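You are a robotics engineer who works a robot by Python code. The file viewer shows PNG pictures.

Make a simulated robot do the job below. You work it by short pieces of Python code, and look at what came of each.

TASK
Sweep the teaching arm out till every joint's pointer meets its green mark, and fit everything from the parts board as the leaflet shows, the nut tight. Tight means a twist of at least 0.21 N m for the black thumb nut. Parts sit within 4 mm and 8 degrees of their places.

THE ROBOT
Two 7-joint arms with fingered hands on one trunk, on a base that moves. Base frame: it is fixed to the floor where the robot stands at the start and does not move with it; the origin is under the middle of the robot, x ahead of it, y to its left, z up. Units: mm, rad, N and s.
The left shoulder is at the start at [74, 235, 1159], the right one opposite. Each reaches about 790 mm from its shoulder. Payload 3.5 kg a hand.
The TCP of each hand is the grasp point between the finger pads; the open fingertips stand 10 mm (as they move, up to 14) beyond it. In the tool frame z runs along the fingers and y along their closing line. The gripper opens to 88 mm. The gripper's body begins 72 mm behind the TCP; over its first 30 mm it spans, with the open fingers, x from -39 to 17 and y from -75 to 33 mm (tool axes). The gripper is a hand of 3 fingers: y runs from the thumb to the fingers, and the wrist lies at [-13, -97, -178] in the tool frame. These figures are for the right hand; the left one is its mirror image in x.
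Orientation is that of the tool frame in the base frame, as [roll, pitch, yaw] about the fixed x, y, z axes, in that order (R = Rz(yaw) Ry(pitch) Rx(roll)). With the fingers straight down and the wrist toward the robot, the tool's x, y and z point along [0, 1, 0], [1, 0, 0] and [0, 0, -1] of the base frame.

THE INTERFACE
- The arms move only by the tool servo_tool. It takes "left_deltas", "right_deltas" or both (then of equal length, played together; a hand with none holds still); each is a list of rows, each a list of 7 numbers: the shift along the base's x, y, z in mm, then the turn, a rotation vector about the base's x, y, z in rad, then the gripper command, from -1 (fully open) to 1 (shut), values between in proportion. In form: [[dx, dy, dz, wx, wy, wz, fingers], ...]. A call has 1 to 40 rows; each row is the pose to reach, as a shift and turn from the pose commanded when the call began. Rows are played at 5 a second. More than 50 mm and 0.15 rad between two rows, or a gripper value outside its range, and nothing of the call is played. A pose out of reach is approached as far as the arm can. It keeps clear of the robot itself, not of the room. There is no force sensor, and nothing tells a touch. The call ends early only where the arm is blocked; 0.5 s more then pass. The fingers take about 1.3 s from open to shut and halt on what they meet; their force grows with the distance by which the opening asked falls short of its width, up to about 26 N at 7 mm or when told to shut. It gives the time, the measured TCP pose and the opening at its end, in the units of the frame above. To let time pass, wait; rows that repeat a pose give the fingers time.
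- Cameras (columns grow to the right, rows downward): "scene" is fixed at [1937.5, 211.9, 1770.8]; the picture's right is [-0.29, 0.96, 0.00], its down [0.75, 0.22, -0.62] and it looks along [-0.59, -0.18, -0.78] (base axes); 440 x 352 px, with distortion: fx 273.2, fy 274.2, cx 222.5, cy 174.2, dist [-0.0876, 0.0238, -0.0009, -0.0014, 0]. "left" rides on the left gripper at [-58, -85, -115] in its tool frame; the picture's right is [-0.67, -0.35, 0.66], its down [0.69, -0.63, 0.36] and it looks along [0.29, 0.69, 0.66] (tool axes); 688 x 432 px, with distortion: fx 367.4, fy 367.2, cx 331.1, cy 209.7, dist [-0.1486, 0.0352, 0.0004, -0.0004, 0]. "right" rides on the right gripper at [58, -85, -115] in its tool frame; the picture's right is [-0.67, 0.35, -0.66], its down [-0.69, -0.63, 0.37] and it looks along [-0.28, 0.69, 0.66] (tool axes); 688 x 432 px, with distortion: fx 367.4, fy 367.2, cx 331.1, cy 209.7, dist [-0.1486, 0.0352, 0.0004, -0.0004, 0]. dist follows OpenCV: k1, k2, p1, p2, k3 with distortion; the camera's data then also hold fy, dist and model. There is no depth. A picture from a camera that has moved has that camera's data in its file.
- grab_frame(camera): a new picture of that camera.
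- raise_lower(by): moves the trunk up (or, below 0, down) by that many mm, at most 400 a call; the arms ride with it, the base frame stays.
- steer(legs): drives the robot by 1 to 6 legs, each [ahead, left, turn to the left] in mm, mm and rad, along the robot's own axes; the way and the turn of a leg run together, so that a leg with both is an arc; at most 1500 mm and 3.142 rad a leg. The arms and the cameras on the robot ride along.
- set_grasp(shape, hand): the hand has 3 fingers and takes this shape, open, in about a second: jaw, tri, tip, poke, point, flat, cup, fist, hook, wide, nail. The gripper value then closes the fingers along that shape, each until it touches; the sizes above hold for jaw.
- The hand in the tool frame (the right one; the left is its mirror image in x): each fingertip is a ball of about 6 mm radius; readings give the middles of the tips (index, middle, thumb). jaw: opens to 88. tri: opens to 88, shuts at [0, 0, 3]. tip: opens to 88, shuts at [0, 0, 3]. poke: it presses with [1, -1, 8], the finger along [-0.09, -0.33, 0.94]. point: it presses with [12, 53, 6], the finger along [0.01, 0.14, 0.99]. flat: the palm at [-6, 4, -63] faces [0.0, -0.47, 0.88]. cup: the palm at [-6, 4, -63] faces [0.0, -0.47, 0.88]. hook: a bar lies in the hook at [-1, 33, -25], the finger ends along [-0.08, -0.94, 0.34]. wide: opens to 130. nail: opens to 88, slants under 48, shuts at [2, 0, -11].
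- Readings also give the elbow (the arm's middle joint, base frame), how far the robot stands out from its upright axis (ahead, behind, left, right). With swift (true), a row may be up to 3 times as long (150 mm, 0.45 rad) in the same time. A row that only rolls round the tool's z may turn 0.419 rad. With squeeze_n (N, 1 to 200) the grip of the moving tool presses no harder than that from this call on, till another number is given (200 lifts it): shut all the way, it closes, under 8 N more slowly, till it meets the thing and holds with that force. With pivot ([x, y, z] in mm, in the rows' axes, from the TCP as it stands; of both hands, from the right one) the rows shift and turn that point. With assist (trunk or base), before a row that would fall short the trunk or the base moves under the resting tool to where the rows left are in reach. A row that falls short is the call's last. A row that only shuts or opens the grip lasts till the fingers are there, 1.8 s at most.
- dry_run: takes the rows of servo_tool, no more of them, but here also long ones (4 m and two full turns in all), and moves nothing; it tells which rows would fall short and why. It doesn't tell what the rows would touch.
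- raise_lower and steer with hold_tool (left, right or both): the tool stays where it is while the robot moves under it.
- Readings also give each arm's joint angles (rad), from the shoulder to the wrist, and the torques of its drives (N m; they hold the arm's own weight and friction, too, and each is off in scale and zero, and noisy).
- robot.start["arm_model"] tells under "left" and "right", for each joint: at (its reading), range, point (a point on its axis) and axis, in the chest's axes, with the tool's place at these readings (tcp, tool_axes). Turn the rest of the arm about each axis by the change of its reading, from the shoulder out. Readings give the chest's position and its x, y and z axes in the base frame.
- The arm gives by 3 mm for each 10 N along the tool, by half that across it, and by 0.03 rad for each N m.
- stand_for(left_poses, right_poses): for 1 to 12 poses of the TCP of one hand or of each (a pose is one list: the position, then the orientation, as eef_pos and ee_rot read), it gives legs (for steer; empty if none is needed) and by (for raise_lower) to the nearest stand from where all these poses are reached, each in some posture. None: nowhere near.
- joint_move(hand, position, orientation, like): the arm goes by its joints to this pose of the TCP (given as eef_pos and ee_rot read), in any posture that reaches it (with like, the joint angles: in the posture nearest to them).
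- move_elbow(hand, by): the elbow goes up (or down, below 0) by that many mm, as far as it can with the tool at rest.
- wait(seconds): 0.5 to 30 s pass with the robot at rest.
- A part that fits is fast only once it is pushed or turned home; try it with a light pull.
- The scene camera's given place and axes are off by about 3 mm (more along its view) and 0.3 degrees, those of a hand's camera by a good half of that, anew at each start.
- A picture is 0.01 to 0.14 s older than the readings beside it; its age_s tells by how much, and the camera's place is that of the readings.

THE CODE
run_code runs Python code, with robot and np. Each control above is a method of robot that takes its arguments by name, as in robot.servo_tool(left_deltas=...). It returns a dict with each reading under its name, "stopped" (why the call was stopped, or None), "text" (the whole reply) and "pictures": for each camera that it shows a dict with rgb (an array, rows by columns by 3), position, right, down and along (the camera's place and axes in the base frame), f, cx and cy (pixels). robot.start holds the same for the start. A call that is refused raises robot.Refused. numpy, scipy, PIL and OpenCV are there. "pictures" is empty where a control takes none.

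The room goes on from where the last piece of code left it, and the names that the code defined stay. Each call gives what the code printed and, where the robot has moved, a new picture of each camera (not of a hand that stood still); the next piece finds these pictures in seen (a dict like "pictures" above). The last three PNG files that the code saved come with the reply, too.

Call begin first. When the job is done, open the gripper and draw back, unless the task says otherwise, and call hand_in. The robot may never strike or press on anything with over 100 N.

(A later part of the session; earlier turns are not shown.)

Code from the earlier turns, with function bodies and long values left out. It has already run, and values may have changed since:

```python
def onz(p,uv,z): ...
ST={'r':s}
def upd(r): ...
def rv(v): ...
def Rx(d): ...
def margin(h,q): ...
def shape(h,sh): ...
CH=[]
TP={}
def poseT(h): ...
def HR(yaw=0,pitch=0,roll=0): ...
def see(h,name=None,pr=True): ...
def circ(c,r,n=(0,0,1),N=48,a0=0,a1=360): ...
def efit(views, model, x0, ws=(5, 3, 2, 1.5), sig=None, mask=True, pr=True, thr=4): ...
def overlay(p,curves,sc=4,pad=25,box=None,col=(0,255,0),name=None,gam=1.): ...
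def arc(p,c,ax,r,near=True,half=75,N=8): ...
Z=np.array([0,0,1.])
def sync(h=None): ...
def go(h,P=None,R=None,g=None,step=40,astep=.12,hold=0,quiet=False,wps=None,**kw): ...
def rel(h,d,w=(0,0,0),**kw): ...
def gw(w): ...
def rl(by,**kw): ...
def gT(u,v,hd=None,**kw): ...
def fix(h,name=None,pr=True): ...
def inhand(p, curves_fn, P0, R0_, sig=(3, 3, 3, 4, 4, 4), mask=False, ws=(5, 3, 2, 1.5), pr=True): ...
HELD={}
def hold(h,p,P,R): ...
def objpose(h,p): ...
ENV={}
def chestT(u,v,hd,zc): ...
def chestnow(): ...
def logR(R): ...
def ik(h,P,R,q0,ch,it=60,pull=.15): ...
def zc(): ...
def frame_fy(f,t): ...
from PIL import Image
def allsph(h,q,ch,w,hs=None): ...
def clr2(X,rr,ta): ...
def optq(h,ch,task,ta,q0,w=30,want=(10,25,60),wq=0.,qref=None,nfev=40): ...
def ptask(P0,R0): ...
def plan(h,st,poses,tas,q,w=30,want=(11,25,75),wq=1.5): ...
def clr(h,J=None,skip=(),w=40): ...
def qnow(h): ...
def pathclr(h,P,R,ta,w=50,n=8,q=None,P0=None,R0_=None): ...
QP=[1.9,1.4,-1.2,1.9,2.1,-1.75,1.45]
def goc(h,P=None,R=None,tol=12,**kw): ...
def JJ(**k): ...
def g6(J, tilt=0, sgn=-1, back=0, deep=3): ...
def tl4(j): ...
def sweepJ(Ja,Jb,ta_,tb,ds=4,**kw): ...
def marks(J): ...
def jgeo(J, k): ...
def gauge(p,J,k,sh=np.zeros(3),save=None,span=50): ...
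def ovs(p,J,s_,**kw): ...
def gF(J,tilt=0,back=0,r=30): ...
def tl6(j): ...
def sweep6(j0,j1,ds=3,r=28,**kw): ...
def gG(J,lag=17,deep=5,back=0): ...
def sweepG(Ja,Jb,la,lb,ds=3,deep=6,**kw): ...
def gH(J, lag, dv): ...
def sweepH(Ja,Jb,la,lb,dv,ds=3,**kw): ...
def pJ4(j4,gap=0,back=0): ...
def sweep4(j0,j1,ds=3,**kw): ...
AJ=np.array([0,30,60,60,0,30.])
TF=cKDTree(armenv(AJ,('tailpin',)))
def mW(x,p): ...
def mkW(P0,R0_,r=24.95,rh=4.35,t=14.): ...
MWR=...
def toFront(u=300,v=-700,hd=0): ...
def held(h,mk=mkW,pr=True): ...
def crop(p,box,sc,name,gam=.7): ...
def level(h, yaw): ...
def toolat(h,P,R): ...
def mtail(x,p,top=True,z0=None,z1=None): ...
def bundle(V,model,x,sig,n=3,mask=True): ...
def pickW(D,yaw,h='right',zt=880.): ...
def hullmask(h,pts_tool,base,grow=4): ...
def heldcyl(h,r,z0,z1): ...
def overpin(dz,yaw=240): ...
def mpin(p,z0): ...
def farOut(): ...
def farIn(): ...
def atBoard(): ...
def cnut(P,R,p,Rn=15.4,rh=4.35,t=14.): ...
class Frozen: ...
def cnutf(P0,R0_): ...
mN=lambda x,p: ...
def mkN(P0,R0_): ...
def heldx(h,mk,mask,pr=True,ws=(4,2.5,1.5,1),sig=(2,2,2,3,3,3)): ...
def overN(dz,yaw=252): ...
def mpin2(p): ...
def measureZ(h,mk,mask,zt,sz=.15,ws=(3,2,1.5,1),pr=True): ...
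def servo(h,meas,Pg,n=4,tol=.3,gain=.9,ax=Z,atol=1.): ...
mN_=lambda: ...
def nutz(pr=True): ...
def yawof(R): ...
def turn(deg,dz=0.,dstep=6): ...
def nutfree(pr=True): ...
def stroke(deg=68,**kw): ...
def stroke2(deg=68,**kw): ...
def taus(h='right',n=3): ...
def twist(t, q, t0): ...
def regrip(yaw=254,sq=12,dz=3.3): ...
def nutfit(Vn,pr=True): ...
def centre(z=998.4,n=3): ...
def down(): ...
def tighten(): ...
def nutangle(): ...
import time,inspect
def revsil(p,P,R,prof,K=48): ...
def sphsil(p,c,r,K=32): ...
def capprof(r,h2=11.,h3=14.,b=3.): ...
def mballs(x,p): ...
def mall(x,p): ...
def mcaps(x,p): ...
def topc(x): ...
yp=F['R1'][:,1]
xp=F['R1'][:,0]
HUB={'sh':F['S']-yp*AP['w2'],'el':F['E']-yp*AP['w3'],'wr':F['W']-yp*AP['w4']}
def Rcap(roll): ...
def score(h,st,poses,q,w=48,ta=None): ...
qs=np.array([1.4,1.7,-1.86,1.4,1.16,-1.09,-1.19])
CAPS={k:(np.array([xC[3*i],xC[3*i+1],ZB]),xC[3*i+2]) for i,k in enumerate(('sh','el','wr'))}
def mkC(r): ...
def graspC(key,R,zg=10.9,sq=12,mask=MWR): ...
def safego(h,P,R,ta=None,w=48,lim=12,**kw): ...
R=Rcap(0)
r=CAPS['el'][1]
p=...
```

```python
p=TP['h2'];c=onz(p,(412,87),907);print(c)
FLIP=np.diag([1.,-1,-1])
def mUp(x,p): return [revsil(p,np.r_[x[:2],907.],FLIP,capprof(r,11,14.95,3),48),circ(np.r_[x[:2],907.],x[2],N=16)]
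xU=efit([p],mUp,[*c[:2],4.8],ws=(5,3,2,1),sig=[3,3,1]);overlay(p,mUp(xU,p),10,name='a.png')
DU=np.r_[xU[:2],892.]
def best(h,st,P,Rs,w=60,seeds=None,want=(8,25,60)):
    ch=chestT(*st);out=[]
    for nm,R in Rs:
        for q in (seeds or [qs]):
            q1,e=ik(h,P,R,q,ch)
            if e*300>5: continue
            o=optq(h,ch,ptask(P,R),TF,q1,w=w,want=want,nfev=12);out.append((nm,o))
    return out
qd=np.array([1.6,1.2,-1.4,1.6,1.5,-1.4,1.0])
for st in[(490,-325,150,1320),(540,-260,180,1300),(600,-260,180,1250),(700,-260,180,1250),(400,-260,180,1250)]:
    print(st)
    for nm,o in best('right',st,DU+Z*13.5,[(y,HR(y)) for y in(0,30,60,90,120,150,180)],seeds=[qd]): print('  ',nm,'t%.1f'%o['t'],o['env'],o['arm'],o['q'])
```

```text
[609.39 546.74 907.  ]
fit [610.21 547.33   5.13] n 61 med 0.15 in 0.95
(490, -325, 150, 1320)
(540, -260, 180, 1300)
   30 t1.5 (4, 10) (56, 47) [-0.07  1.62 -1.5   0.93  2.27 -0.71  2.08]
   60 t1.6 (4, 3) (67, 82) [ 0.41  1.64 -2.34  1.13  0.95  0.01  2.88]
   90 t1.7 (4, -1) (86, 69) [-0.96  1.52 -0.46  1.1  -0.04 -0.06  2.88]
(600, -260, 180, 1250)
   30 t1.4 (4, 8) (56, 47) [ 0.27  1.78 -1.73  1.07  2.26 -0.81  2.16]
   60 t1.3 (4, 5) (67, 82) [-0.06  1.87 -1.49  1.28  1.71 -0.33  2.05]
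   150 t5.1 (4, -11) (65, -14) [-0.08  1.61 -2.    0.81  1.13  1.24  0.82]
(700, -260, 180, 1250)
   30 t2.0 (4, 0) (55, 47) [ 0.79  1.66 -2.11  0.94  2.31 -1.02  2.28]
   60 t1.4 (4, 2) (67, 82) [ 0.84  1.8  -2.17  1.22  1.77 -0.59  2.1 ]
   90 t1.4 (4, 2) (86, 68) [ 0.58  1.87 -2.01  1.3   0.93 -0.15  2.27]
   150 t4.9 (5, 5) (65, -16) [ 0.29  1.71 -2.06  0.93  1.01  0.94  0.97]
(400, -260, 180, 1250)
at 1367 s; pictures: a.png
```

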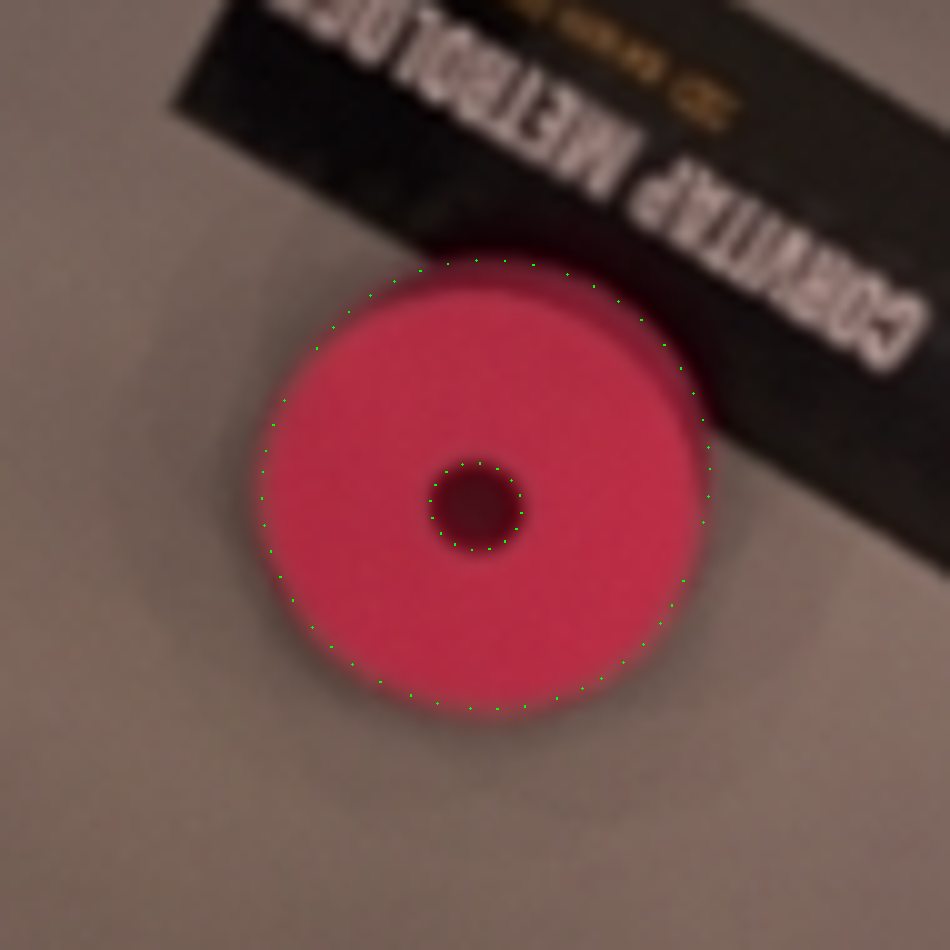

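```python
t0=time.time();res=[]
def scan(h,sts,P,Rs,seeds,w=60):
    for st in sts:
        ch=chestT(*st)
        for nm,R in Rs:
            for q in seeds:
                q1,e=ik(h,P,R,q,ch,it=30)
                if e*300>3: continue
                _,_,X,rr=allsph(h,q1,ch,w);d1,d2=clr2(X,rr,TF)
                res.append((min(d1[18:].min(),d2.min()),h,st,nm,margin(h,q1),q1,round(d1[18:25].min()),round(d1[25:].min()),round(d2.min())))
Rs=[(y,HR(y)) for y in range(-60,151,30)]
sts=[(-275,v,hd,z) for v in(390,480) for hd in(0,20,-20) for z in(1050,1120,1200)]
scan('right',sts,DU+Z*14,Rs,[qd]);scan('left',sts,DU+Z*14,Rs,[qd])
res.sort(key=lambda a:-a[0])
for a in res[:12]: print(a)
print(time.time()-t0)
```

```text
3.889523506164551
at 1367 s; pictures: none, as the robot has not moved
```

```python
def gtask(P0,maxy=12,maxx=3):
    def task(P,R):
        ax=np.degrees(np.arcsin(R[2,1]));ay=np.degrees(np.arctan2(R[2,0],-R[2,2]))
        return np.r_[(P-P0)*2,max(0,abs(ax)-maxx)*3,max(0,abs(ay)-maxy)*3]
    return task
t0=time.time();res=[]
for h,sts in(('right',[(u,-260,180,z) for u in(450,550,650,750) for z in(1200,1260,1320)]+[(u,-300,165,1230) for u in(450,550,650)]),('left',[(u,-260,0,z) for u in(300,400,500,600,700) for z in(1200,1260,1320)])):
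  for st in sts:
    ch=chestT(*st)
    for y in((0,45,90) if h=='right' else(0,45,135)):
        q1,e=ik(h,DU+Z*14,HR(y),qd,ch,it=30)
        if e*300>60: continue
        o=optq(h,ch,gtask(DU+Z*14),TF,q1,w=60,want=(3,25,45),nfev=25)
        if o['t']<3: res.append((min(o['env'][1],min(o['arm'])),h,st,round(yawof(o['R'])),o))
res.sort(key=lambda a:-a[0])
for a in res[:14]: print(a[:4],a[4]['env'],a[4]['arm'],a[4]['q'],a[4]['R'][2])
print(time.time()-t0)
```

```text
(15, 'right', (550, -260, 180, 1320), 52) (2, 15) (63, 71) [-0.11  1.6  -1.49  0.94  2.19 -0.47  1.69] [-0.07 -0.06 -1.  ]
(15, 'left', (500, -260, 0, 1320), 50) (2, 15) (64, 85) [ 0.16  1.59 -1.67  0.93  0.97  0.35  1.4 ] [ 0.07 -0.06 -1.  ]
(15, 'left', (500, -260, 0, 1320), 49) (2, 15) (64, 85) [ 0.12  1.59 -1.6   0.93  0.92  0.34  1.41] [ 0.07 -0.06 -1.  ]
(13, 'right', (750, -260, 180, 1320), 124) (2, 13) (79, 28) [ 0.34  1.58 -1.81  0.94  0.9   0.22  1.63] [-0.07 -0.06 -1.  ]
(13, 'left', (500, -260, 0, 1260), 42) (2, 13) (61, 75) [-0.16  1.77 -1.27  1.06  0.77  0.45  1.38] [ 0.07 -0.06 -1.  ]
(13, 'left', (500, -260, 0, 1260), 45) (2, 13) (62, 80) [ 0.46  1.77 -2.04  1.08  1.03  0.5   1.24] [ 0.08 -0.06 -1.  ]
(13, 'left', (600, -260, 0, 1320), 67) (2, 13) (74, 78) [ 0.1   1.61 -1.88  1.01  1.46  0.42  1.24] [ 0.05 -0.06 -1.  ]
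(13, 'left', (600, -260, 0, 1320), 106) (2, 13) (88, 24) [ 0.07  1.65 -1.59  1.06  1.75 -0.3   1.72] [ 0.09 -0.06 -0.99]
(12, 'right', (550, -260, 180, 1260), 42) (2, 12) (59, 56) [-0.18  1.77 -1.42  1.06  2.37 -0.59  1.74] [-0.06 -0.06 -1.  ]
(12, 'right', (650, -260, 180, 1260), 54) (2, 12) (64, 73) [ 0.41  1.78 -1.81  1.12  2.09 -0.64  1.85] [-0.07 -0.06 -1.  ]
(12, 'right', (650, -260, 180, 1320), 71) (2, 12) (74, 76) [ 0.23  1.63 -1.71  1.03  1.83 -0.39  1.75] [-0.07 -0.06 -1.  ]
(12, 'right', (650, -260, 180, 1320), 98) (2, 12) (91, 59) [-0.01  1.65 -1.51  1.08  0.16 -0.02  2.83] [-0.06 -0.06 -1.  ]
(12, 'right', (750, -260, 180, 1260), 127) (2, 12) (77, 26) [ 0.41  1.78 -1.81  1.12  0.81  0.23  1.64] [-0.08 -0.06 -1.  ]
(12, 'left', (500, -260, 0, 1320), 63) (2, 12) (71, 80) [ 0.3   1.62 -1.79  1.03  1.31  0.11  1.36] [ 0.1  -0.05 -0.99]
21.471213579177856
at 1367 s; pictures: none, as the robot has not moved
```

```python
L=ENV['leaf'] if isinstance(ENV,dict) else None
print(L.min(0),L.max(0))
t0=time.time();res=[]
for h,sts in(('right',[(u,-260,180,z) for u in(450,550,650) for z in(1280,1340,1400)]),):
  for st in sts:
    ch=chestT(*st)
    for y in(0,45,90,135):
        q1,e=ik(h,DU+Z*14,HR(y),qd,ch,it=30)
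        for my,mx in((15,6),(40,4)):
            o=optq(h,ch,gtask(DU+Z*14,my,mx),TF,q1,w=60,want=(3,35,70),nfev=25)
            if o['t']<4: res.append((min(o['env'][1],min(o['arm'])),my,st,round(yawof(o['R'])),o))
res.sort(key=lambda a:-a[0])
for my in(15,40):
  for a in [a for a in res if a[1]==my][:7]: print(a[:4],a[4]['env'],a[4]['arm'],a[4]['q'],a[4]['R'][2])
print(time.time()-t0)
```

```text
[389. 180. 884.] [ 810.  375. 1147.]
(17, 15, (550, -260, 180, 1280), 52) (0, 17) (63, 66) [-0.28  1.71 -1.31  1.02  2.42 -0.5   1.46] [-0.08 -0.11 -0.99]
(17, 15, (550, -260, 180, 1340), 62) (1, 17) (68, 70) [-0.18  1.53 -1.42  0.87  2.35 -0.36  1.3 ] [-0.07 -0.11 -0.99]
(17, 15, (650, -260, 180, 1280), 69) (0, 17) (72, 67) [ 0.25  1.75 -1.71  1.1   2.14 -0.43  1.48] [-0.07 -0.11 -0.99]
(17, 15, (650, -260, 180, 1280), 101) (0, 17) (93, 47) [-0.17  1.77 -1.35  1.13  0.22  0.12  2.64] [-0.06 -0.12 -0.99]
(17, 15, (650, -260, 180, 1340), 100) (0, 17) (92, 48) [ 0.01  1.57 -1.55  0.94  0.16  0.11  2.73] [-0.06 -0.11 -0.99]
(16, 15, (650, -260, 180, 1280), 94) (0, 16) (89, 54) [ 0.33  1.76 -1.92  1.14  0.19  0.11  2.84] [-0.07 -0.12 -0.99]
(16, 15, (650, -260, 180, 1340), 86) (1, 16) (83, 58) [ 0.06  1.57 -1.55  0.95  2.15 -0.2   1.08] [-0.06 -0.11 -0.99]
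(15, 40, (550, -260, 180, 1280), 46) (2, 15) (60, 61) [-0.19  1.71 -1.4   1.02  2.35 -0.55  1.66] [-0.07 -0.08 -0.99]
(15, 40, (550, -260, 180, 1340), 59) (2, 15) (67, 77) [-0.13  1.54 -1.48  0.89  2.22 -0.38  1.51] [-0.07 -0.08 -0.99]
(15, 40, (650, -260, 180, 1280), 63) (2, 15) (69, 75) [ 0.33  1.74 -1.78  1.11  2.04 -0.48  1.69] [-0.07 -0.08 -0.99]
(14, 40, (650, -260, 180, 1280), 99) (1, 14) (92, 54) [-0.17  1.78 -1.34  1.17  0.22  0.05  2.71] [-0.06 -0.08 -0.99]
(14, 40, (650, -260, 180, 1340), 88) (2, 14) (85, 63) [ 0.11  1.58 -1.63  0.99  1.85 -0.14  1.35] [-0.07 -0.08 -0.99]
(14, 40, (650, -260, 180, 1340), 100) (2, 14) (92, 53) [-0.    1.58 -1.52  0.98  0.29  0.04  2.64] [-0.06 -0.08 -0.99]
(13, 40, (650, -260, 180, 1280), 91) (1, 13) (87, 62) [ 0.63  1.74 -2.28  1.17  0.35  0.05  2.81] [-0.09 -0.08 -0.99]
27.813433170318604
at 1367 s; pictures: none, as the robot has not moved
```

```python
safego('right',[590,430,1290.],Rcap(0),quiet=True)
safego('right',[500,250,1330.],HR(90),quiet=True)
gT(590,-340,165);gT(590,-260,180);rl(1300-zc());sync()
print(poseT('right')[0],yawof(poseT('right')[1]),qnow('right'))
Rg=HR(60)
o=optq('right',chestnow(),gtask(DU+Z*14,5,3),TF,ik('right',DU+Z*14,Rg,qd,chestnow())[0],w=60,want=(2,35,70),nfev=30);print(o)
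```

```text
path [  0.    84.42 130.83  47.52 112.18   0.33]
path [  0.   118.49 218.72 158.71 223.49   0.31]
base [1102.4, -841.7, 2.52] None t 1375.7
  T [ 591.46 -344.38] 164.9
base [1127.8, -760.1, 2.777] None t 1378.1
  T [ 586.67 -259.05] 179.6
chest [ 611.81 -259.47 1299.6 ] 1.1 [-375.0, 80.0] [510.0, 253.0, 531.0, 563.0] None [ 139.05 -496.98 1378.9 ] [ 310.92  246.92 1316.  ]
[ 310.92  246.92 1316.  ] 119.75766454216264 [ 0.73  2.54 -0.64  2.15  2.16 -1.41  1.71]
{'q': array([ 0.04,  1.69, -1.58,  1.06,  2.06, -0.45,  1.76]), 'P': array([610.32, 547.38, 906.8 ]), 'R': array([[-0.83,  0.56,  0.01],
       [ 0.55,  0.83, -0.08],
       [-0.05, -0.06, -1.  ]]), 'c': np.float64(109.85976808612973), 't': np.float64(2.0570983219877435), 'env': (2, 16), 'arm': (65, 77)}
at 1379 s; pictures: scene, right, left
```

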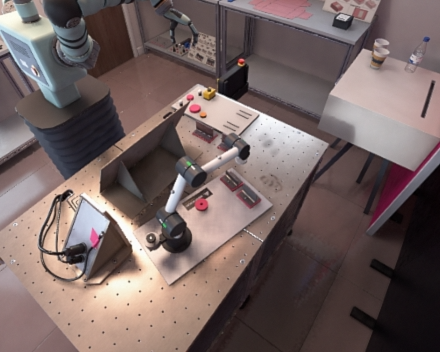

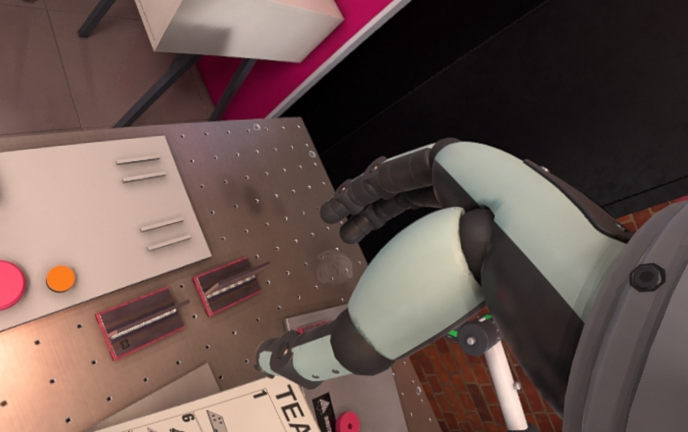

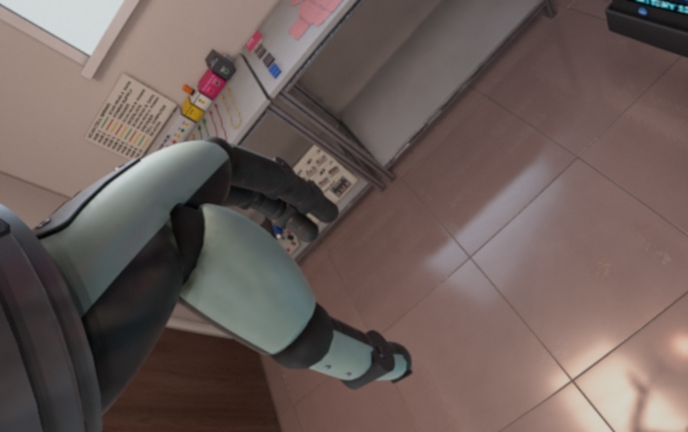

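```python
Rg=HR(58);W=[np.array(a,float) for a in([560,490,1230],[565,500,1120],[580,520,1040],[605,543,970],[610,547,930],[610,547,906])]
o=plan('right',None,[(P,Rg) for P in W[::-1]],[TF]*6,o['q'],w=62,want=(2,35,60))
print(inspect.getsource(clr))
safego('right',[500,420,1290.],HR(80),w=62,quiet=True);safego('right',W[0],Rg,w=62);print(clr('right',AJ,(),62),ST['r']['right_elbow'] if 'right_elbow' in ST['r'] else [k for k in ST['r']])
```

```text
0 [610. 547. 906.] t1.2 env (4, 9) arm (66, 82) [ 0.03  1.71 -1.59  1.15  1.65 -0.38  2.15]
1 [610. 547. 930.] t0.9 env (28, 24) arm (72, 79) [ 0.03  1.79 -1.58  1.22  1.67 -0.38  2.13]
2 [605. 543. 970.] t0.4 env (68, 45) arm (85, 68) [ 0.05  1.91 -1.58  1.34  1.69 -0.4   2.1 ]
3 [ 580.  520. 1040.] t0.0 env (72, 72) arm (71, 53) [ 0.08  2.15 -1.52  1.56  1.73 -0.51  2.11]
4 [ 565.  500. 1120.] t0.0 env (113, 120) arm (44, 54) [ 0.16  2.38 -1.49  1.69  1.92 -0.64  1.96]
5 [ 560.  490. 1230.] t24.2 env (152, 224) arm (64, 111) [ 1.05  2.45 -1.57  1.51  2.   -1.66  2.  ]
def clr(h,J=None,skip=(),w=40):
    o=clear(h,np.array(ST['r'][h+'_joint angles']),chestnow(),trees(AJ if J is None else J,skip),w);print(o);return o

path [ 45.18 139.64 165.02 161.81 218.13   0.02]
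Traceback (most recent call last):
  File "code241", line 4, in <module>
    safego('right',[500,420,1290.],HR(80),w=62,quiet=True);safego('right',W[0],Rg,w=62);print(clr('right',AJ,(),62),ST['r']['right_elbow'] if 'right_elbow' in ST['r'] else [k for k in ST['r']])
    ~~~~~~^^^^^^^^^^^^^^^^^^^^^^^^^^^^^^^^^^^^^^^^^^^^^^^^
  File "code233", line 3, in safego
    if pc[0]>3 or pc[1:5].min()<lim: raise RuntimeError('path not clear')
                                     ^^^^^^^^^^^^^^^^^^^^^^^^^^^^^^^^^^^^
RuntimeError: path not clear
at 1379 s; pictures: none, as the robot has not moved
```

```python
print(np.array(CH))
def chk(h,st,poses,q,w=62):
    for (P,R),s in zip(poses,st):
        ch=chestT(*s);q,e=ik(h,np.array(P,float),R,q,ch,pull=0);_,_,X,rr=allsph(h,q,ch,w);d1,d2=clr2(X,rr,TF)
        print(P,s[3],'e%.1f m%.2f'%(e*300,margin(h,q)),'env',round(d1[:25].min()),round(d1[25:].min()),'arm',round(d2.min()),q)
q=o[2]['q']
chk('right',[(587,-259,180,z) for z in(1300,1360,1420,1450,1450,1450,1450)],[(W[3],Rg),(W[2],Rg),(W[1],Rg),([550,480,1200],Rg),([500,400,1220],Rg),([420,320,1260],HR(80)),([311,247,1466],HR(120))],q)
```

```text
[[1375.1   -30.33    0.  ]
 [1300.4   -21.05    0.02]
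 [1222.9    -6.93    0.07]
 [1145.9    16.2     0.14]
 [1094.8    35.04    0.21]
 [1038.8    58.19    0.29]
 [ 976.6    85.97    0.38]
 [ 916.3   112.83    0.48]]
[605. 543. 970.] 1300 e0.0 m0.65 env 68 45 arm 68 [ 0.04  1.91 -1.6   1.34  1.69 -0.37  2.11]
[ 580.  520. 1040.] 1360 e0.0 m0.58 env 72 72 arm 53 [ 0.09  1.98 -1.54  1.48  1.54 -0.51  2.31]
[ 565.  500. 1120.] 1420 e0.0 m0.50 env 113 120 arm 44 [ 0.12  2.07 -1.51  1.61  1.5  -0.6   2.4 ]
[550, 480, 1200] 1450 e0.0 m0.34 env 120 188 arm 66 [ 0.15  2.23 -1.46  1.75  1.59 -0.68  2.36]
[500, 400, 1220] 1450 e0.0 m0.22 env 72 202 arm 143 [ 0.16  2.35 -1.27  2.06  1.57 -0.94  2.67]
[420, 320, 1260] 1450 e0.0 m0.11 env 105 261 arm 238 [ 0.22  2.45 -1.03  2.32  1.5  -1.07  2.64]
[311, 247, 1466] 1450 e0.4 m0.02 env 325 405 arm 438 [ 0.69  2.55 -0.64  2.15  2.16 -1.39  1.69]
at 1379 s; pictures: none, as the robot has not moved
```

```python
r_=rl(130);sync();print(r_['text'][:300]);print(zc(),poseT('right')[0],qnow('right'))
```

```text
chest [ 616.59 -257.68 1379.9 ] 0.1 [-455.0, 0.0] [510.0, 253.0, 527.0, 565.0] None [ 138.07 -495.21 1457.5 ] [ 310.25  250.41 1393.3 ]
time: 1380.6
left_eef_pos: [624.9, -824.2, 1457.5]
left_ee_rot: [-3.136, -0.002, -1.935]
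left_grip_width: 67.3
left_shape: jaw
left_fingertips: [[-4.9, 39.5, 3.2], [9.8, 40.8, 4.2], [-0.2, -40.2, 3.7]]
left_joint angles: [1.838, 1.389, -1.162, 1.861, 2.168, -1.831, 1.489]
left_joint torques: [10.69,
1379.9 [ 310.25  250.41 1393.3 ] [ 0.63  2.56 -0.61  2.14  2.15 -1.35  1.69]
at 1381 s; pictures: scene, right, left
```

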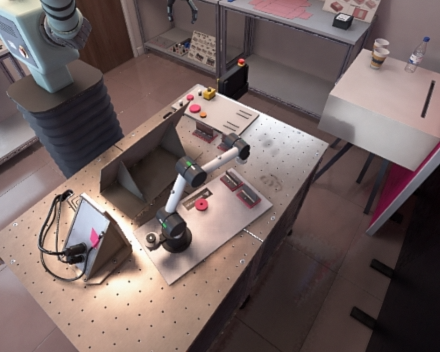

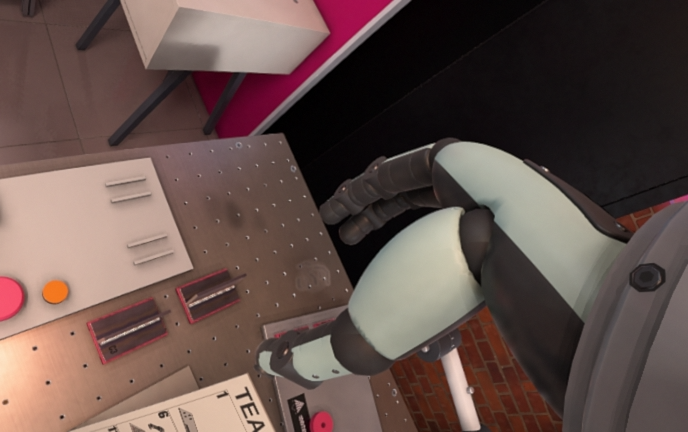

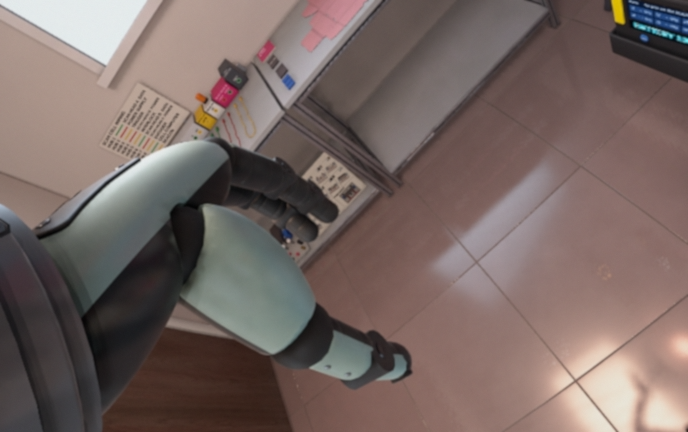

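```python
PW=[([300,320,1230],HR(105)),([330,440,1150],HR(90)),([440,480,1120],HR(75)),([530,490,1100],HR(62)),([580,520,1040],Rg)]
chk('right',[(587,-259,180,1380)]*5,PW,qnow('right'))
```

```text
[300, 320, 1230] 1380 e0.0 m0.31 env 115 235 arm 290 [ 0.37  2.26 -0.82  2.11  1.6  -1.19  2.16]
[330, 440, 1150] 1380 e0.0 m0.54 env 82 137 arm 152 [ 0.29  2.03 -0.99  1.7   1.5  -1.07  2.14]
[440, 480, 1120] 1380 e0.0 m0.46 env 97 109 arm 66 [ 0.15  2.11 -1.2   1.68  1.5  -0.81  2.26]
[530, 490, 1100] 1380 e0.0 m0.44 env 90 97 arm 65 [ 0.06  2.12 -1.36  1.67  1.51 -0.66  2.38]
[580, 520, 1040] 1380 e0.0 m0.64 env 72 72 arm 53 [ 0.01  1.92 -1.46  1.44  1.5  -0.52  2.36]
at 1381 s; pictures: none, as the robot has not moved
```

```python
def now(h='right',w=62):
    q=qnow(h);_,_,X,rr=allsph(h,q,chestnow(),w);d1,d2=clr2(X,rr,TF);print('  clear: hand-env %.0f arm-env %.0f fing-arm %.0f rest-arm %.0f'%(d1[:25].min(),d1[25:].min(),d2[:18].min(),d2[18:].min()),q,'zc',zc());return d1[25:].min()
for P,R in PW:
    safego('right',P,R,w=62,quiet=True,lim=25);now()
p=fix('right','u0')
```

```text
path [  0.   115.42 234.89 290.46 310.91   0.03]
  clear: hand-env 117 arm-env 236 fing-arm 293 rest-arm 313 [ 0.57  2.21 -0.95  2.12  1.59 -1.29  2.16] zc 1377.8
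path [  0.    70.62 137.   152.31 181.62   0.37]
  clear: hand-env 82 arm-env 135 fing-arm 152 rest-arm 181 [ 0.44  2.02 -1.12  1.72  1.48 -1.09  2.14] zc 1378.6
path [  0.    75.74 109.3   65.7   82.69   0.46]
  clear: hand-env 98 arm-env 109 fing-arm 64 rest-arm 82 [ 0.3   2.09 -1.3   1.68  1.48 -0.87  2.26] zc 1379.6
path [ 0.   90.25 96.78 58.5  66.13  0.44]
  clear: hand-env 90 arm-env 96 fing-arm 63 rest-arm 67 [ 0.2   2.12 -1.45  1.68  1.49 -0.72  2.4 ] zc 1379.5
path [ 0.   71.73 71.86 66.19 52.93  0.46]
  clear: hand-env 72 arm-env 72 fing-arm 73 rest-arm 55 [ 0.12  1.92 -1.55  1.45  1.47 -0.53  2.38] zc 1379.6
loc n 6 0 tcp [ 582.48  521.62 1039.77] d [ 0.91 -1.55 -0.45] [-0.06  0.01  0.03]
at 1387 s; pictures: scene, right
```

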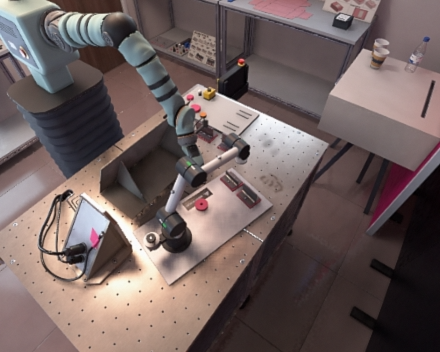

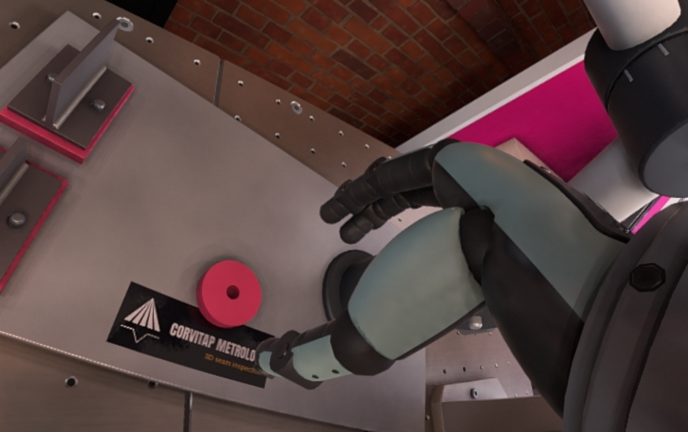

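```python
rl(1325-zc());sync();now()
Rg=HR(56)@Rx(0);o=optq('right',chestnow(),gtask(DU+Z*14,3,3),TF,qnow('right'),w=60,want=(2,35,70),nfev=30);print(o);Rg=o['R']
safego('right',DU+Z*75,Rg,w=62,quiet=True,lim=25);now();p=fix('right','u1')
xU=efit([TP['u0'],p],mUp,xU,ws=(5,3,2,1),sig=[3,3,1],mask=MWR);DU=np.r_[xU[:2],892.]
safego('right',DU+Z*38,Rg,w=62,quiet=True,lim=15,step=20);now();p=fix('right','u2')
```

```text
chest [ 614.83 -257.27 1326.2 ] 0.6 [-400.0, 55.0] [510.0, 253.0, 527.0, 829.0] None [ 137.73 -492.88 1405.1 ] [580.39 519.88 986.4 ]
  clear: hand-env 49 arm-env 40 fing-arm 103 rest-arm 92 [-0.09  1.93 -1.36  1.46  1.47 -0.53  2.4 ] zc 1326.2
{'q': array([-0.08,  1.64, -1.55,  1.07,  0.84, -0.02,  2.36]), 'P': array([610.18, 547.51, 906.73]), 'R': array([[-1.  ,  0.08,  0.05],
       [ 0.08,  0.99, -0.07],
       [-0.05, -0.06, -1.  ]]), 'c': np.float64(113.22597636920975), 't': np.float64(2.115379544121693), 'env': (2, 14), 'arm': (83, 67)}
path [ 0.18 52.29 42.82 95.27 43.55  0.64]
  clear: hand-env 62 arm-env 51 fing-arm 99 rest-arm 46 [-0.17  1.83 -1.46  1.25  1.21 -0.01  1.99] zc 1326.6
loc n 0 0 tcp [609.45 547.37 967.46] d [0. 0. 0.] [0. 0. 0.]
fit [609.27 547.1    5.3 ] n 118 med 0.35 in 0.75
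path [ 0.01 25.35 29.92 87.35 45.93  0.75]
  clear: hand-env 24 arm-env 29 fing-arm 90 rest-arm 57 [-0.15  1.72 -1.46  1.15  1.21 -0.03  1.98] zc 1326.6
loc n 0 0 tcp [609.42 547.66 929.35] d [0. 0. 0.] [0. 0. 0.]
at 1391 s; pictures: scene, right, left
```

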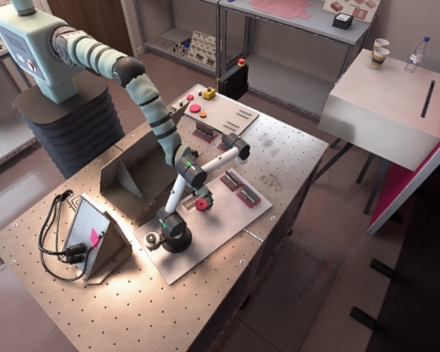

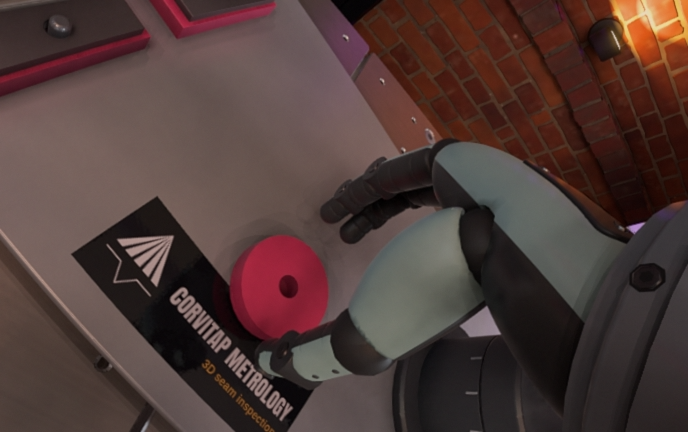

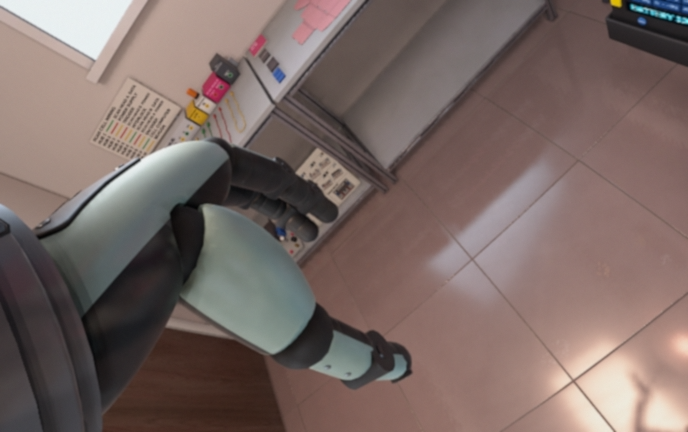

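```python
def mkU(r):
    def mk(P0,R0_):
        def f(P,R,p): return [revsil(p,P,R,capprof(r,11,14.95,3),72),circ(P,5.1,R[:,2],16),arc(p,P,R[:,2],r,True,80,14)]
        return f
    return mk
def relcap(p,Pc,Rc_,mk,mask=MWR,sig=(2,2,1,.01,.01,.01)):
    P,Ro=inhand(p,mk(0,0),Pc,Rc_,sig=sig,mask=mask,ws=(6,4,2.5,1.5,1));Pt,Rt=p['ttrue']
    tp=np.array(p['tips'])@Rt.T+Pt;l=(tp-P)@Ro;print('cap',P,'in tool',Rt.T@(P-Pt),' tips r',np.hypot(l[:,0],l[:,1]),'z',l[:,2]);return P,Ro
Pc,_=relcap(p,DU+Z*15,FLIP,mkU(r))
Rg=Rg@Rx(0);Rn=HR(yawof(Rg));Rg=rv(logR(Rg@Rn.T)*.6)@Rn;print(Rg[2])
Pg=Pc+Z*(-5.5+3.8)
goc('right',Pg+Z*8,Rg,step=8,quiet=True);now();p=fix('right');Pc,_=relcap(p,Pc,FLIP,mkU(r));Pg=Pc+Z*(-5.5+3.8)
goc('right',Pg,Rg,step=4,hold=1);now();p=fix('right','u3');Pc,_=relcap(p,Pc,FLIP,mkU(r))
```

```text
fit [ 0.4   0.23  0.04 -0.    0.   -0.  ] n 77 med 0.16 in 1.00
cap [609.67 547.33 907.04] in tool [ 0.77  1.29 22.26]  tips r [36.65 37.15 36.75] z [-15.92 -17.24 -22.86]
[-0.03 -0.04 -1.  ]
  clear: hand-env 9 arm-env 16 fing-arm 87 rest-arm 69 [-0.45  1.64 -1.03  1.13  0.94 -0.16  2.2 ] zc 1326.3
loc n 0 0 tcp [610.93 548.05 915.78] d [0. 0. 0.] [0. 0. 0.]
fit [-0.11  0.48  1.78  0.    0.   -0.  ] n 73 med 0.15 in 0.99
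cap [609.55 547.81 908.82] in tool [ 1.62 -0.15  6.91]  tips r [36.66 37.71 36.71] z [-2.05 -3.29 -6.02]
r t 1392.5 [609.68 546.63 905.2 ] err [ 0.12 -1.18 -1.92] [-0.4  0.3  0.2] w 60.7 q [-0.4   1.61 -1.09  1.09  0.97 -0.12  2.14]
  clear: hand-env -2 arm-env 10 fing-arm 87 rest-arm 73 [-0.4   1.61 -1.09  1.09  0.97 -0.12  2.14] zc 1326.3
loc n 0 0 tcp [609.42 545.3  903.73] d [0. 0. 0.] [0. 0. 0.]
fit [-0.61 -2.   -1.74 -0.    0.    0.  ] n 65 med 0.14 in 0.94
cap [608.94 545.81 907.08] in tool [ 0.42  0.3  -3.38]  tips r [35.9  36.64 37.53] z [8.8  7.72 3.65]
at 1393 s; pictures: scene, right
```

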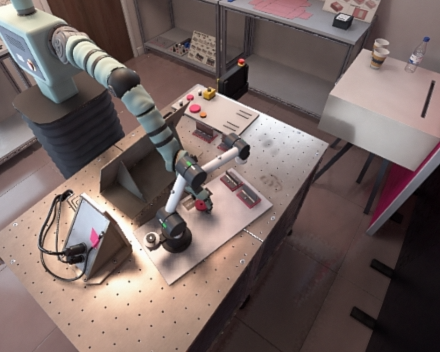

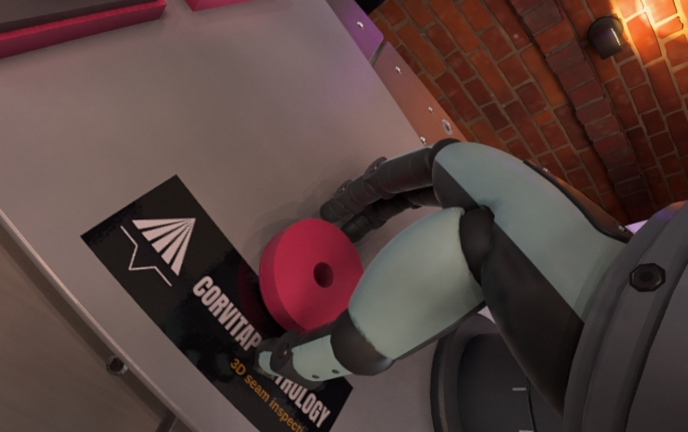

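```python
go('right',g=1,squeeze_n=6);print(ST['r']['right_fingertips'])
rel('right',(0,0,10),step=5,quiet=True);p=see('right',pr=False)
Pc,Rc_=relcap(p,Pc+Z*10,FLIP,mkU(r),sig=(3,3,2,3,3,.01));hold('right',p,Pc,Rc_)
for i in range(3):
    upd(robot.wait(seconds=5));p=see('right',pr=False);Pc,Rc_=relcap(p,*objpose('right',p),mkU(r),sig=(2,2,1,2,2,.01));hold('right',p,Pc,Rc_);print(ST['r']['right_grip_width'],p['tips'])
overlay(p,mkU(r)(0,0)(Pc,Rc_,p),4,box=(220,190,420,390),name='a.png',gam=.6)
```

```text
r t 1393.8 [609.64 546.72 905.4 ] err [0.22 1.42 1.67] [0.2 0.  0.1] w 44.0 q [-0.4   1.61 -1.09  1.09  0.97 -0.12  2.14]
[[7.4, 28.5, 3.5], [-6.9, 28.4, 3.1], [0.3, -29.5, 3.2]]
fit [-0.76  0.54  0.45 -1.76 -2.7  -0.  ] n 64 med 0.15 in 0.92
cap [608.19 546.35 917.53] in tool [ 1.25  0.2  -2.88]  tips r [28.45 29.19 27.43] z [6.03 6.72 4.46]
fit [-0.04  0.    0.03 -0.12 -0.1  -0.  ] n 63 med 0.17 in 0.92
cap [608.25 546.37 917.35] in tool [ 1.29  0.2  -2.91]  tips r [28.46 29.21 27.42] z [5.99 6.71 4.55]
42.0 [[6.8, 28.2, 2.7], [-6.9, 28.4, 3.1], [-0.2, -27.1, 2.1]]
fit [-0.01 -0.    0.02 -0.06  0.06 -0.  ] n 64 med 0.19 in 0.94
cap [608.18 546.47 917.06] in tool [ 1.3   0.2  -2.93]  tips r [28.47 29.23 27.41] z [5.99 6.69 4.6 ]
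42.0 [[6.8, 28.2, 2.7], [-6.9, 28.4, 3.1], [-0.2, -27.1, 2.1]]
fit [-0.03 -0.04  0.06 -0.01 -0.05 -0.  ] n 64 med 0.15 in 0.91
cap [608.32 546.41 917.46] in tool [ 1.33  0.15 -2.99]  tips r [28.51 29.28 27.37] z [6.04 6.76 4.66]
42.0 [[6.8, 28.2, 2.7], [-6.9, 28.4, 3.1], [-0.2, -27.1, 2.1]]
at 1410 s; pictures: scene, right, a.png
```

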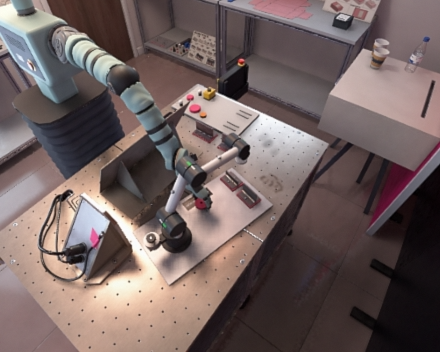

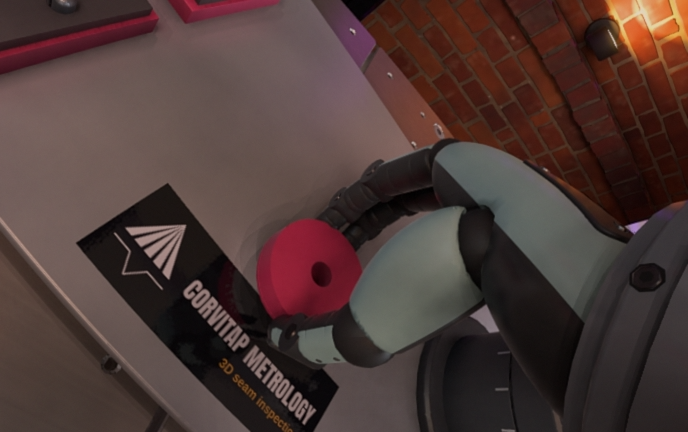

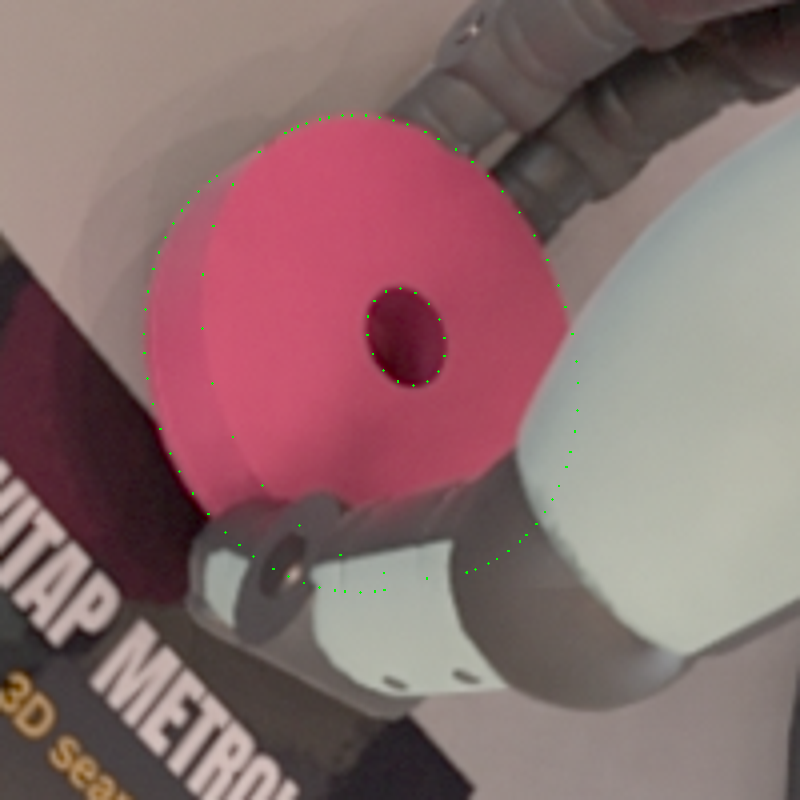

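```python
SL=dict(step=22,astep=.07,quiet=True)
def chkcap(h='right',mk=None,mask=MWR):
    p=see(h,pr=False);P0,R0_=objpose(h,p);P,Ro=inhand(p,mk(0,0),P0,R0_,sig=(2,2,1,2,2,.01),mask=mask,ws=(4,2.5,1.5,1),pr=False);hold(h,p,P,Ro)
    w=ST['r'][h+'_grip_width'];print('  held',HELD[h][0],HELD[h][1][:,2],w)
    if w<15: raise RuntimeError('hand empty')
    return p
safego('right',DU+Z*75,Rg,lim=8,**SL);now()
safego('right',[580,520,990.],HR(65),lim=20,**SL);now();chkcap(mk=mkU(r))
rl(1380-zc());sync();now()
for P,R in PW[-2::-1]:
    safego('right',P,R,lim=25,**SL);now()
p=chkcap(mk=mkU(r))
```

```text
path [ 0.   16.83 22.53 84.8  46.69  0.39]
  clear: hand-env 62 arm-env 48 fing-arm 99 rest-arm 49 [-0.78  1.8  -0.78  1.27  0.8  -0.1   2.39] zc 1326.4
path [ 0.   46.91 40.55 97.21 51.48  0.41]
  clear: hand-env 49 arm-env 41 fing-arm 105 rest-arm 89 [-0.62  1.95 -0.87  1.46  1.33 -0.42  2.42] zc 1326.4
  held [ 1.3   0.58 -2.44] [-0.03  0.02  1.  ] 42.0
chest [ 617.63 -255.91 1379.7 ] 0.0 [-454.0, 1.0] [510.0, 253.0, 525.0, 830.0] None [ 137.52 -491.46 1457.7 ] [ 579.9   520.34 1042.9 ]
  clear: hand-env 70 arm-env 70 fing-arm 72 rest-arm 53 [-0.54  1.95 -0.94  1.47  1.33 -0.43  2.43] zc 1379.7
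path [ 0.   71.51 71.6  65.4  52.95  0.38]
  clear: hand-env 90 arm-env 96 fing-arm 64 rest-arm 68 [-0.44  2.17 -0.97  1.67  1.56 -0.55  2.41] zc 1378.4
path [ 0.   90.88 98.07 61.69 66.13  0.37]
  clear: hand-env 95 arm-env 109 fing-arm 68 rest-arm 86 [-0.37  2.18 -0.8   1.67  1.57 -0.69  2.28] zc 1378.4
path [  0.    81.9  111.24  81.17  93.51   0.37]
  clear: hand-env 87 arm-env 140 fing-arm 156 rest-arm 185 [-0.3   2.1  -0.48  1.66  1.57 -0.96  2.15] zc 1378.4
path [  0.    73.8  146.54 174.25 196.78   0.06]
  clear: hand-env 120 arm-env 237 fing-arm 294 rest-arm 314 [ 0.09  2.36 -0.62  2.09  1.62 -1.03  2.16] zc 1378.4
  held [ 1.97  0.65 -2.41] [-0.03  0.01  1.  ] 41.7
at 1420 s; pictures: scene, right, left
```

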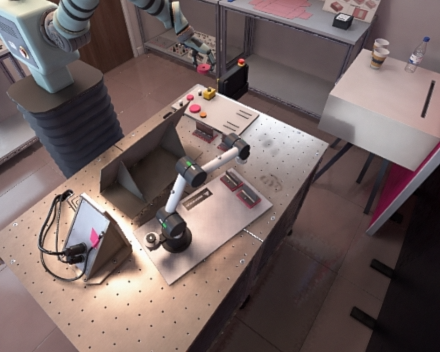

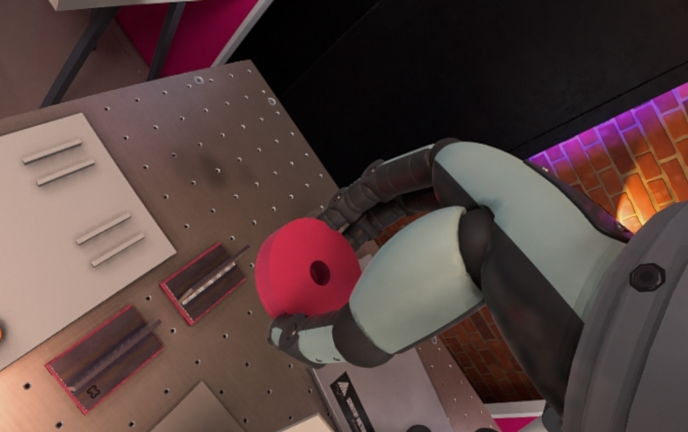

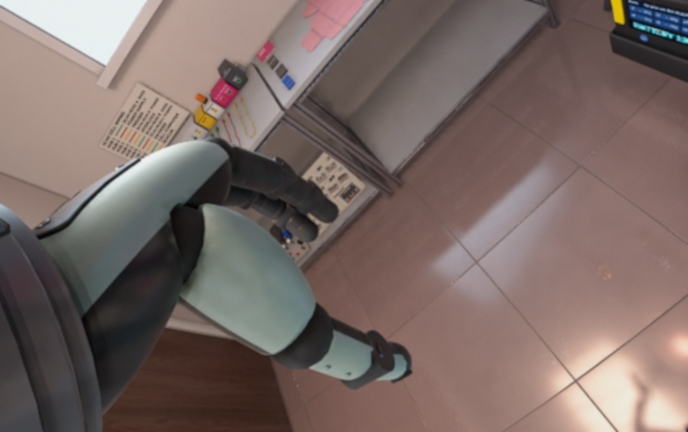

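```python
U=np.array([1.,0,0]);Vv=np.array([0,1.,0])
for st in[(130,-330,90,1240),(130,-330,90,1180)]:
  ch=chestT(*st)
  for HP in([130,200,1050.],[130,280,1050.]):
    print(st,HP)
    for h,f in(('right',-U),('left',U)):
      s=''
      for a in(-45,0,45,90,135):
        t=-(np.cos(np.radians(a))*Z-np.sin(np.radians(a))*Vv) # a=0 wrist up, 90 wrist back
        q,e=ik(h,np.array(HP),frame_fy(f,t),QP,ch);_,_,X,rr=allsph(h,q,ch,60);d1,d2=clr2(X,rr,TF)
        s+=' | %d e%.0f m%.2f c%.0f'%(a,e*300,margin(h,q),d1.min())
      print('  ',h,s)
```

```text
(130, -330, 90, 1240) [130, 200, 1050.0]
   right  | -45 e15 m0.02 c47 | 0 e0 m0.55 c99 | 45 e0 m0.81 c94 | 90 e0 m0.87 c94 | 135 e0 m0.98 c30
   left  | -45 e15 m0.02 c108 | 0 e0 m0.55 c105 | 45 e0 m0.81 c110 | 90 e0 m0.87 c104 | 135 e0 m0.98 c52
(130, -330, 90, 1240) [130, 280, 1050.0]
   right  | -45 e52 m0.02 c33 | 0 e0 m0.54 c48 | 45 e0 m0.96 c74 | 90 e0 m1.08 c58 | 135 e0 m0.64 c-13
   left  | -45 e52 m0.02 c107 | 0 e0 m0.54 c105 | 45 e0 m0.96 c110 | 90 e0 m1.08 c104 | 135 e0 m0.64 c52
(130, -330, 90, 1180) [130, 200, 1050.0]
   right  | -45 e57 m0.02 c46 | 0 e0 m0.43 c99 | 45 e0 m0.60 c94 | 90 e0 m0.67 c73 | 135 e0 m0.97 c30
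   left  | -45 e57 m0.02 c94 | 0 e0 m0.43 c105 | 45 e0 m0.59 c110 | 90 e0 m0.67 c104 | 135 e0 m0.97 c52
(130, -330, 90, 1180) [130, 280, 1050.0]
   right  | -45 e44 m0.02 c27 | 0 e0 m0.48 c49 | 45 e0 m1.02 c74 | 90 e0 m1.04 c58 | 135 e0 m1.02 c-13
   left  | -45 e44 m0.02 c109 | 0 e0 m0.48 c105 | 45 e0 m1.02 c110 | 90 e0 m1.04 c104 | 135 e0 m1.02 c52
at 1420 s; pictures: none, as the robot has not moved
```

```python
safego('right',[200,150,1290.],HR(140),lim=25,**SL);chkcap(mk=mkU(r))
gT(400,-420,150);gT(130,-420,90);gT(130,-330,90);chkcap(mk=mkU(r))
print(poseT('right')[0],poseT('left')[0],yawof(poseT('right')[1]))
shape('left','tri')
```

```text
path [  0.   128.13 249.66 321.72 336.72   0.19]
  held [ 2.03  0.68 -2.44] [-0.03  0.01  1.  ] 41.7
base [904.2, -847.8, 2.247] None t 1426.5
  T [ 407.95 -419.5 ] 149.2
base [636.4, -749.5, 1.206] None t 1431.0
  T [ 122.68 -421.21] 89.6
base [673.5, -672.5, 1.206] None t 1432.8
  T [ 130.46 -336.09] 89.6
  held [ 2.03  0.81 -2.49] [-0.03  0.    1.  ] 41.6
[ 542.89   66.22 1287.2 ] [-102.01  126.06 1454.4 ] 49.79005064016989
[[-7.8, 49.0, 3.2], [8.4, 50.0, 3.3], [0.5, -49.8, 1.0]] 81.6 None
at 1434 s; pictures: scene, right, left
```

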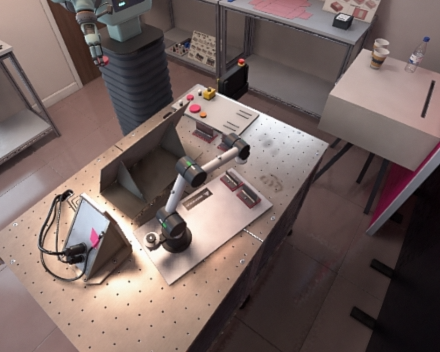

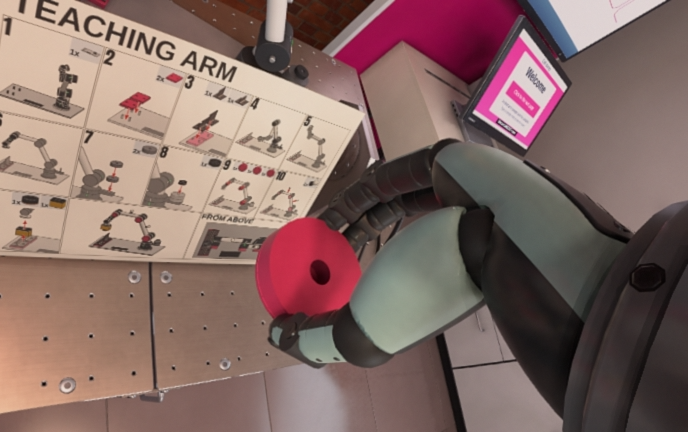

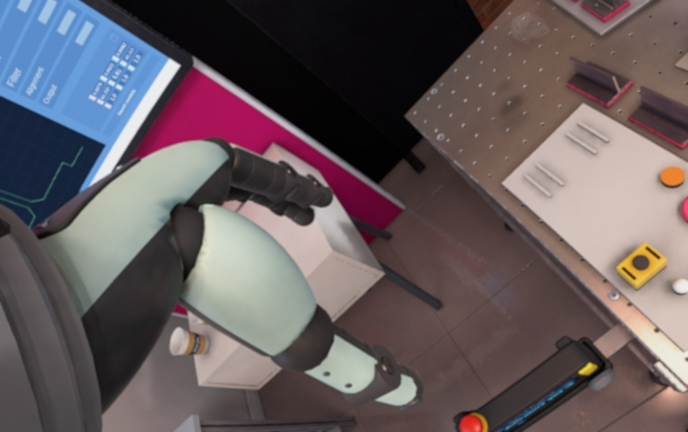

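```python
safego('right',[680,130,1075.],Rx(25)@HR(55),lim=25,**SL);p=see('right','lf1')
crop(p,(0,0,344,260),3.3,'a.png',gam=.9)
```

```text
path [203.58 133.51 301.39 308.14 368.4    0.02]
Traceback (most recent call last):
  File "code252", line 1, in <module>
    safego('right',[680,130,1075.],Rx(25)@HR(55),lim=25,**SL);p=see('right','lf1')
    ~~~~~~^^^^^^^^^^^^^^^^^^^^^^^^^^^^^^^^^^^^^^^^^^^^^^^^^^^
  File "code233", line 3, in safego
    if pc[0]>3 or pc[1:5].min()<lim: raise RuntimeError('path not clear')
                                     ^^^^^^^^^^^^^^^^^^^^^^^^^^^^^^^^^^^^
RuntimeError: path not clear
at 1434 s; pictures: none, as the robot has not moved
```

```python
rl(1230-zc());sync();print(poseT('right')[0]);
safego('right',[640,130,1130.],Rx(15)@HR(55),lim=25,**SL);p=see('right','lf1')
crop(p,(0,0,344,260),3.3,'a.png',gam=.9)
```

```text
chest [ 135.26 -342.63 1230.9 ] 3.5 [-306.0, 149.0] [512.0, 255.0, 533.0, 490.0] None [-102.95  117.17 1310.5 ] [ 539.94   57.54 1143.6 ]
[ 539.94   57.54 1143.6 ]
path [  0.   137.75 303.34 371.5  398.54   0.08]
loc n 6 0 tcp [ 640.77  128.8  1127.98] d [-1.8  -1.22  1.17] [-0.07 -0.08 -0.04]
at 1438 s; pictures: scene, right, left, a.png
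```

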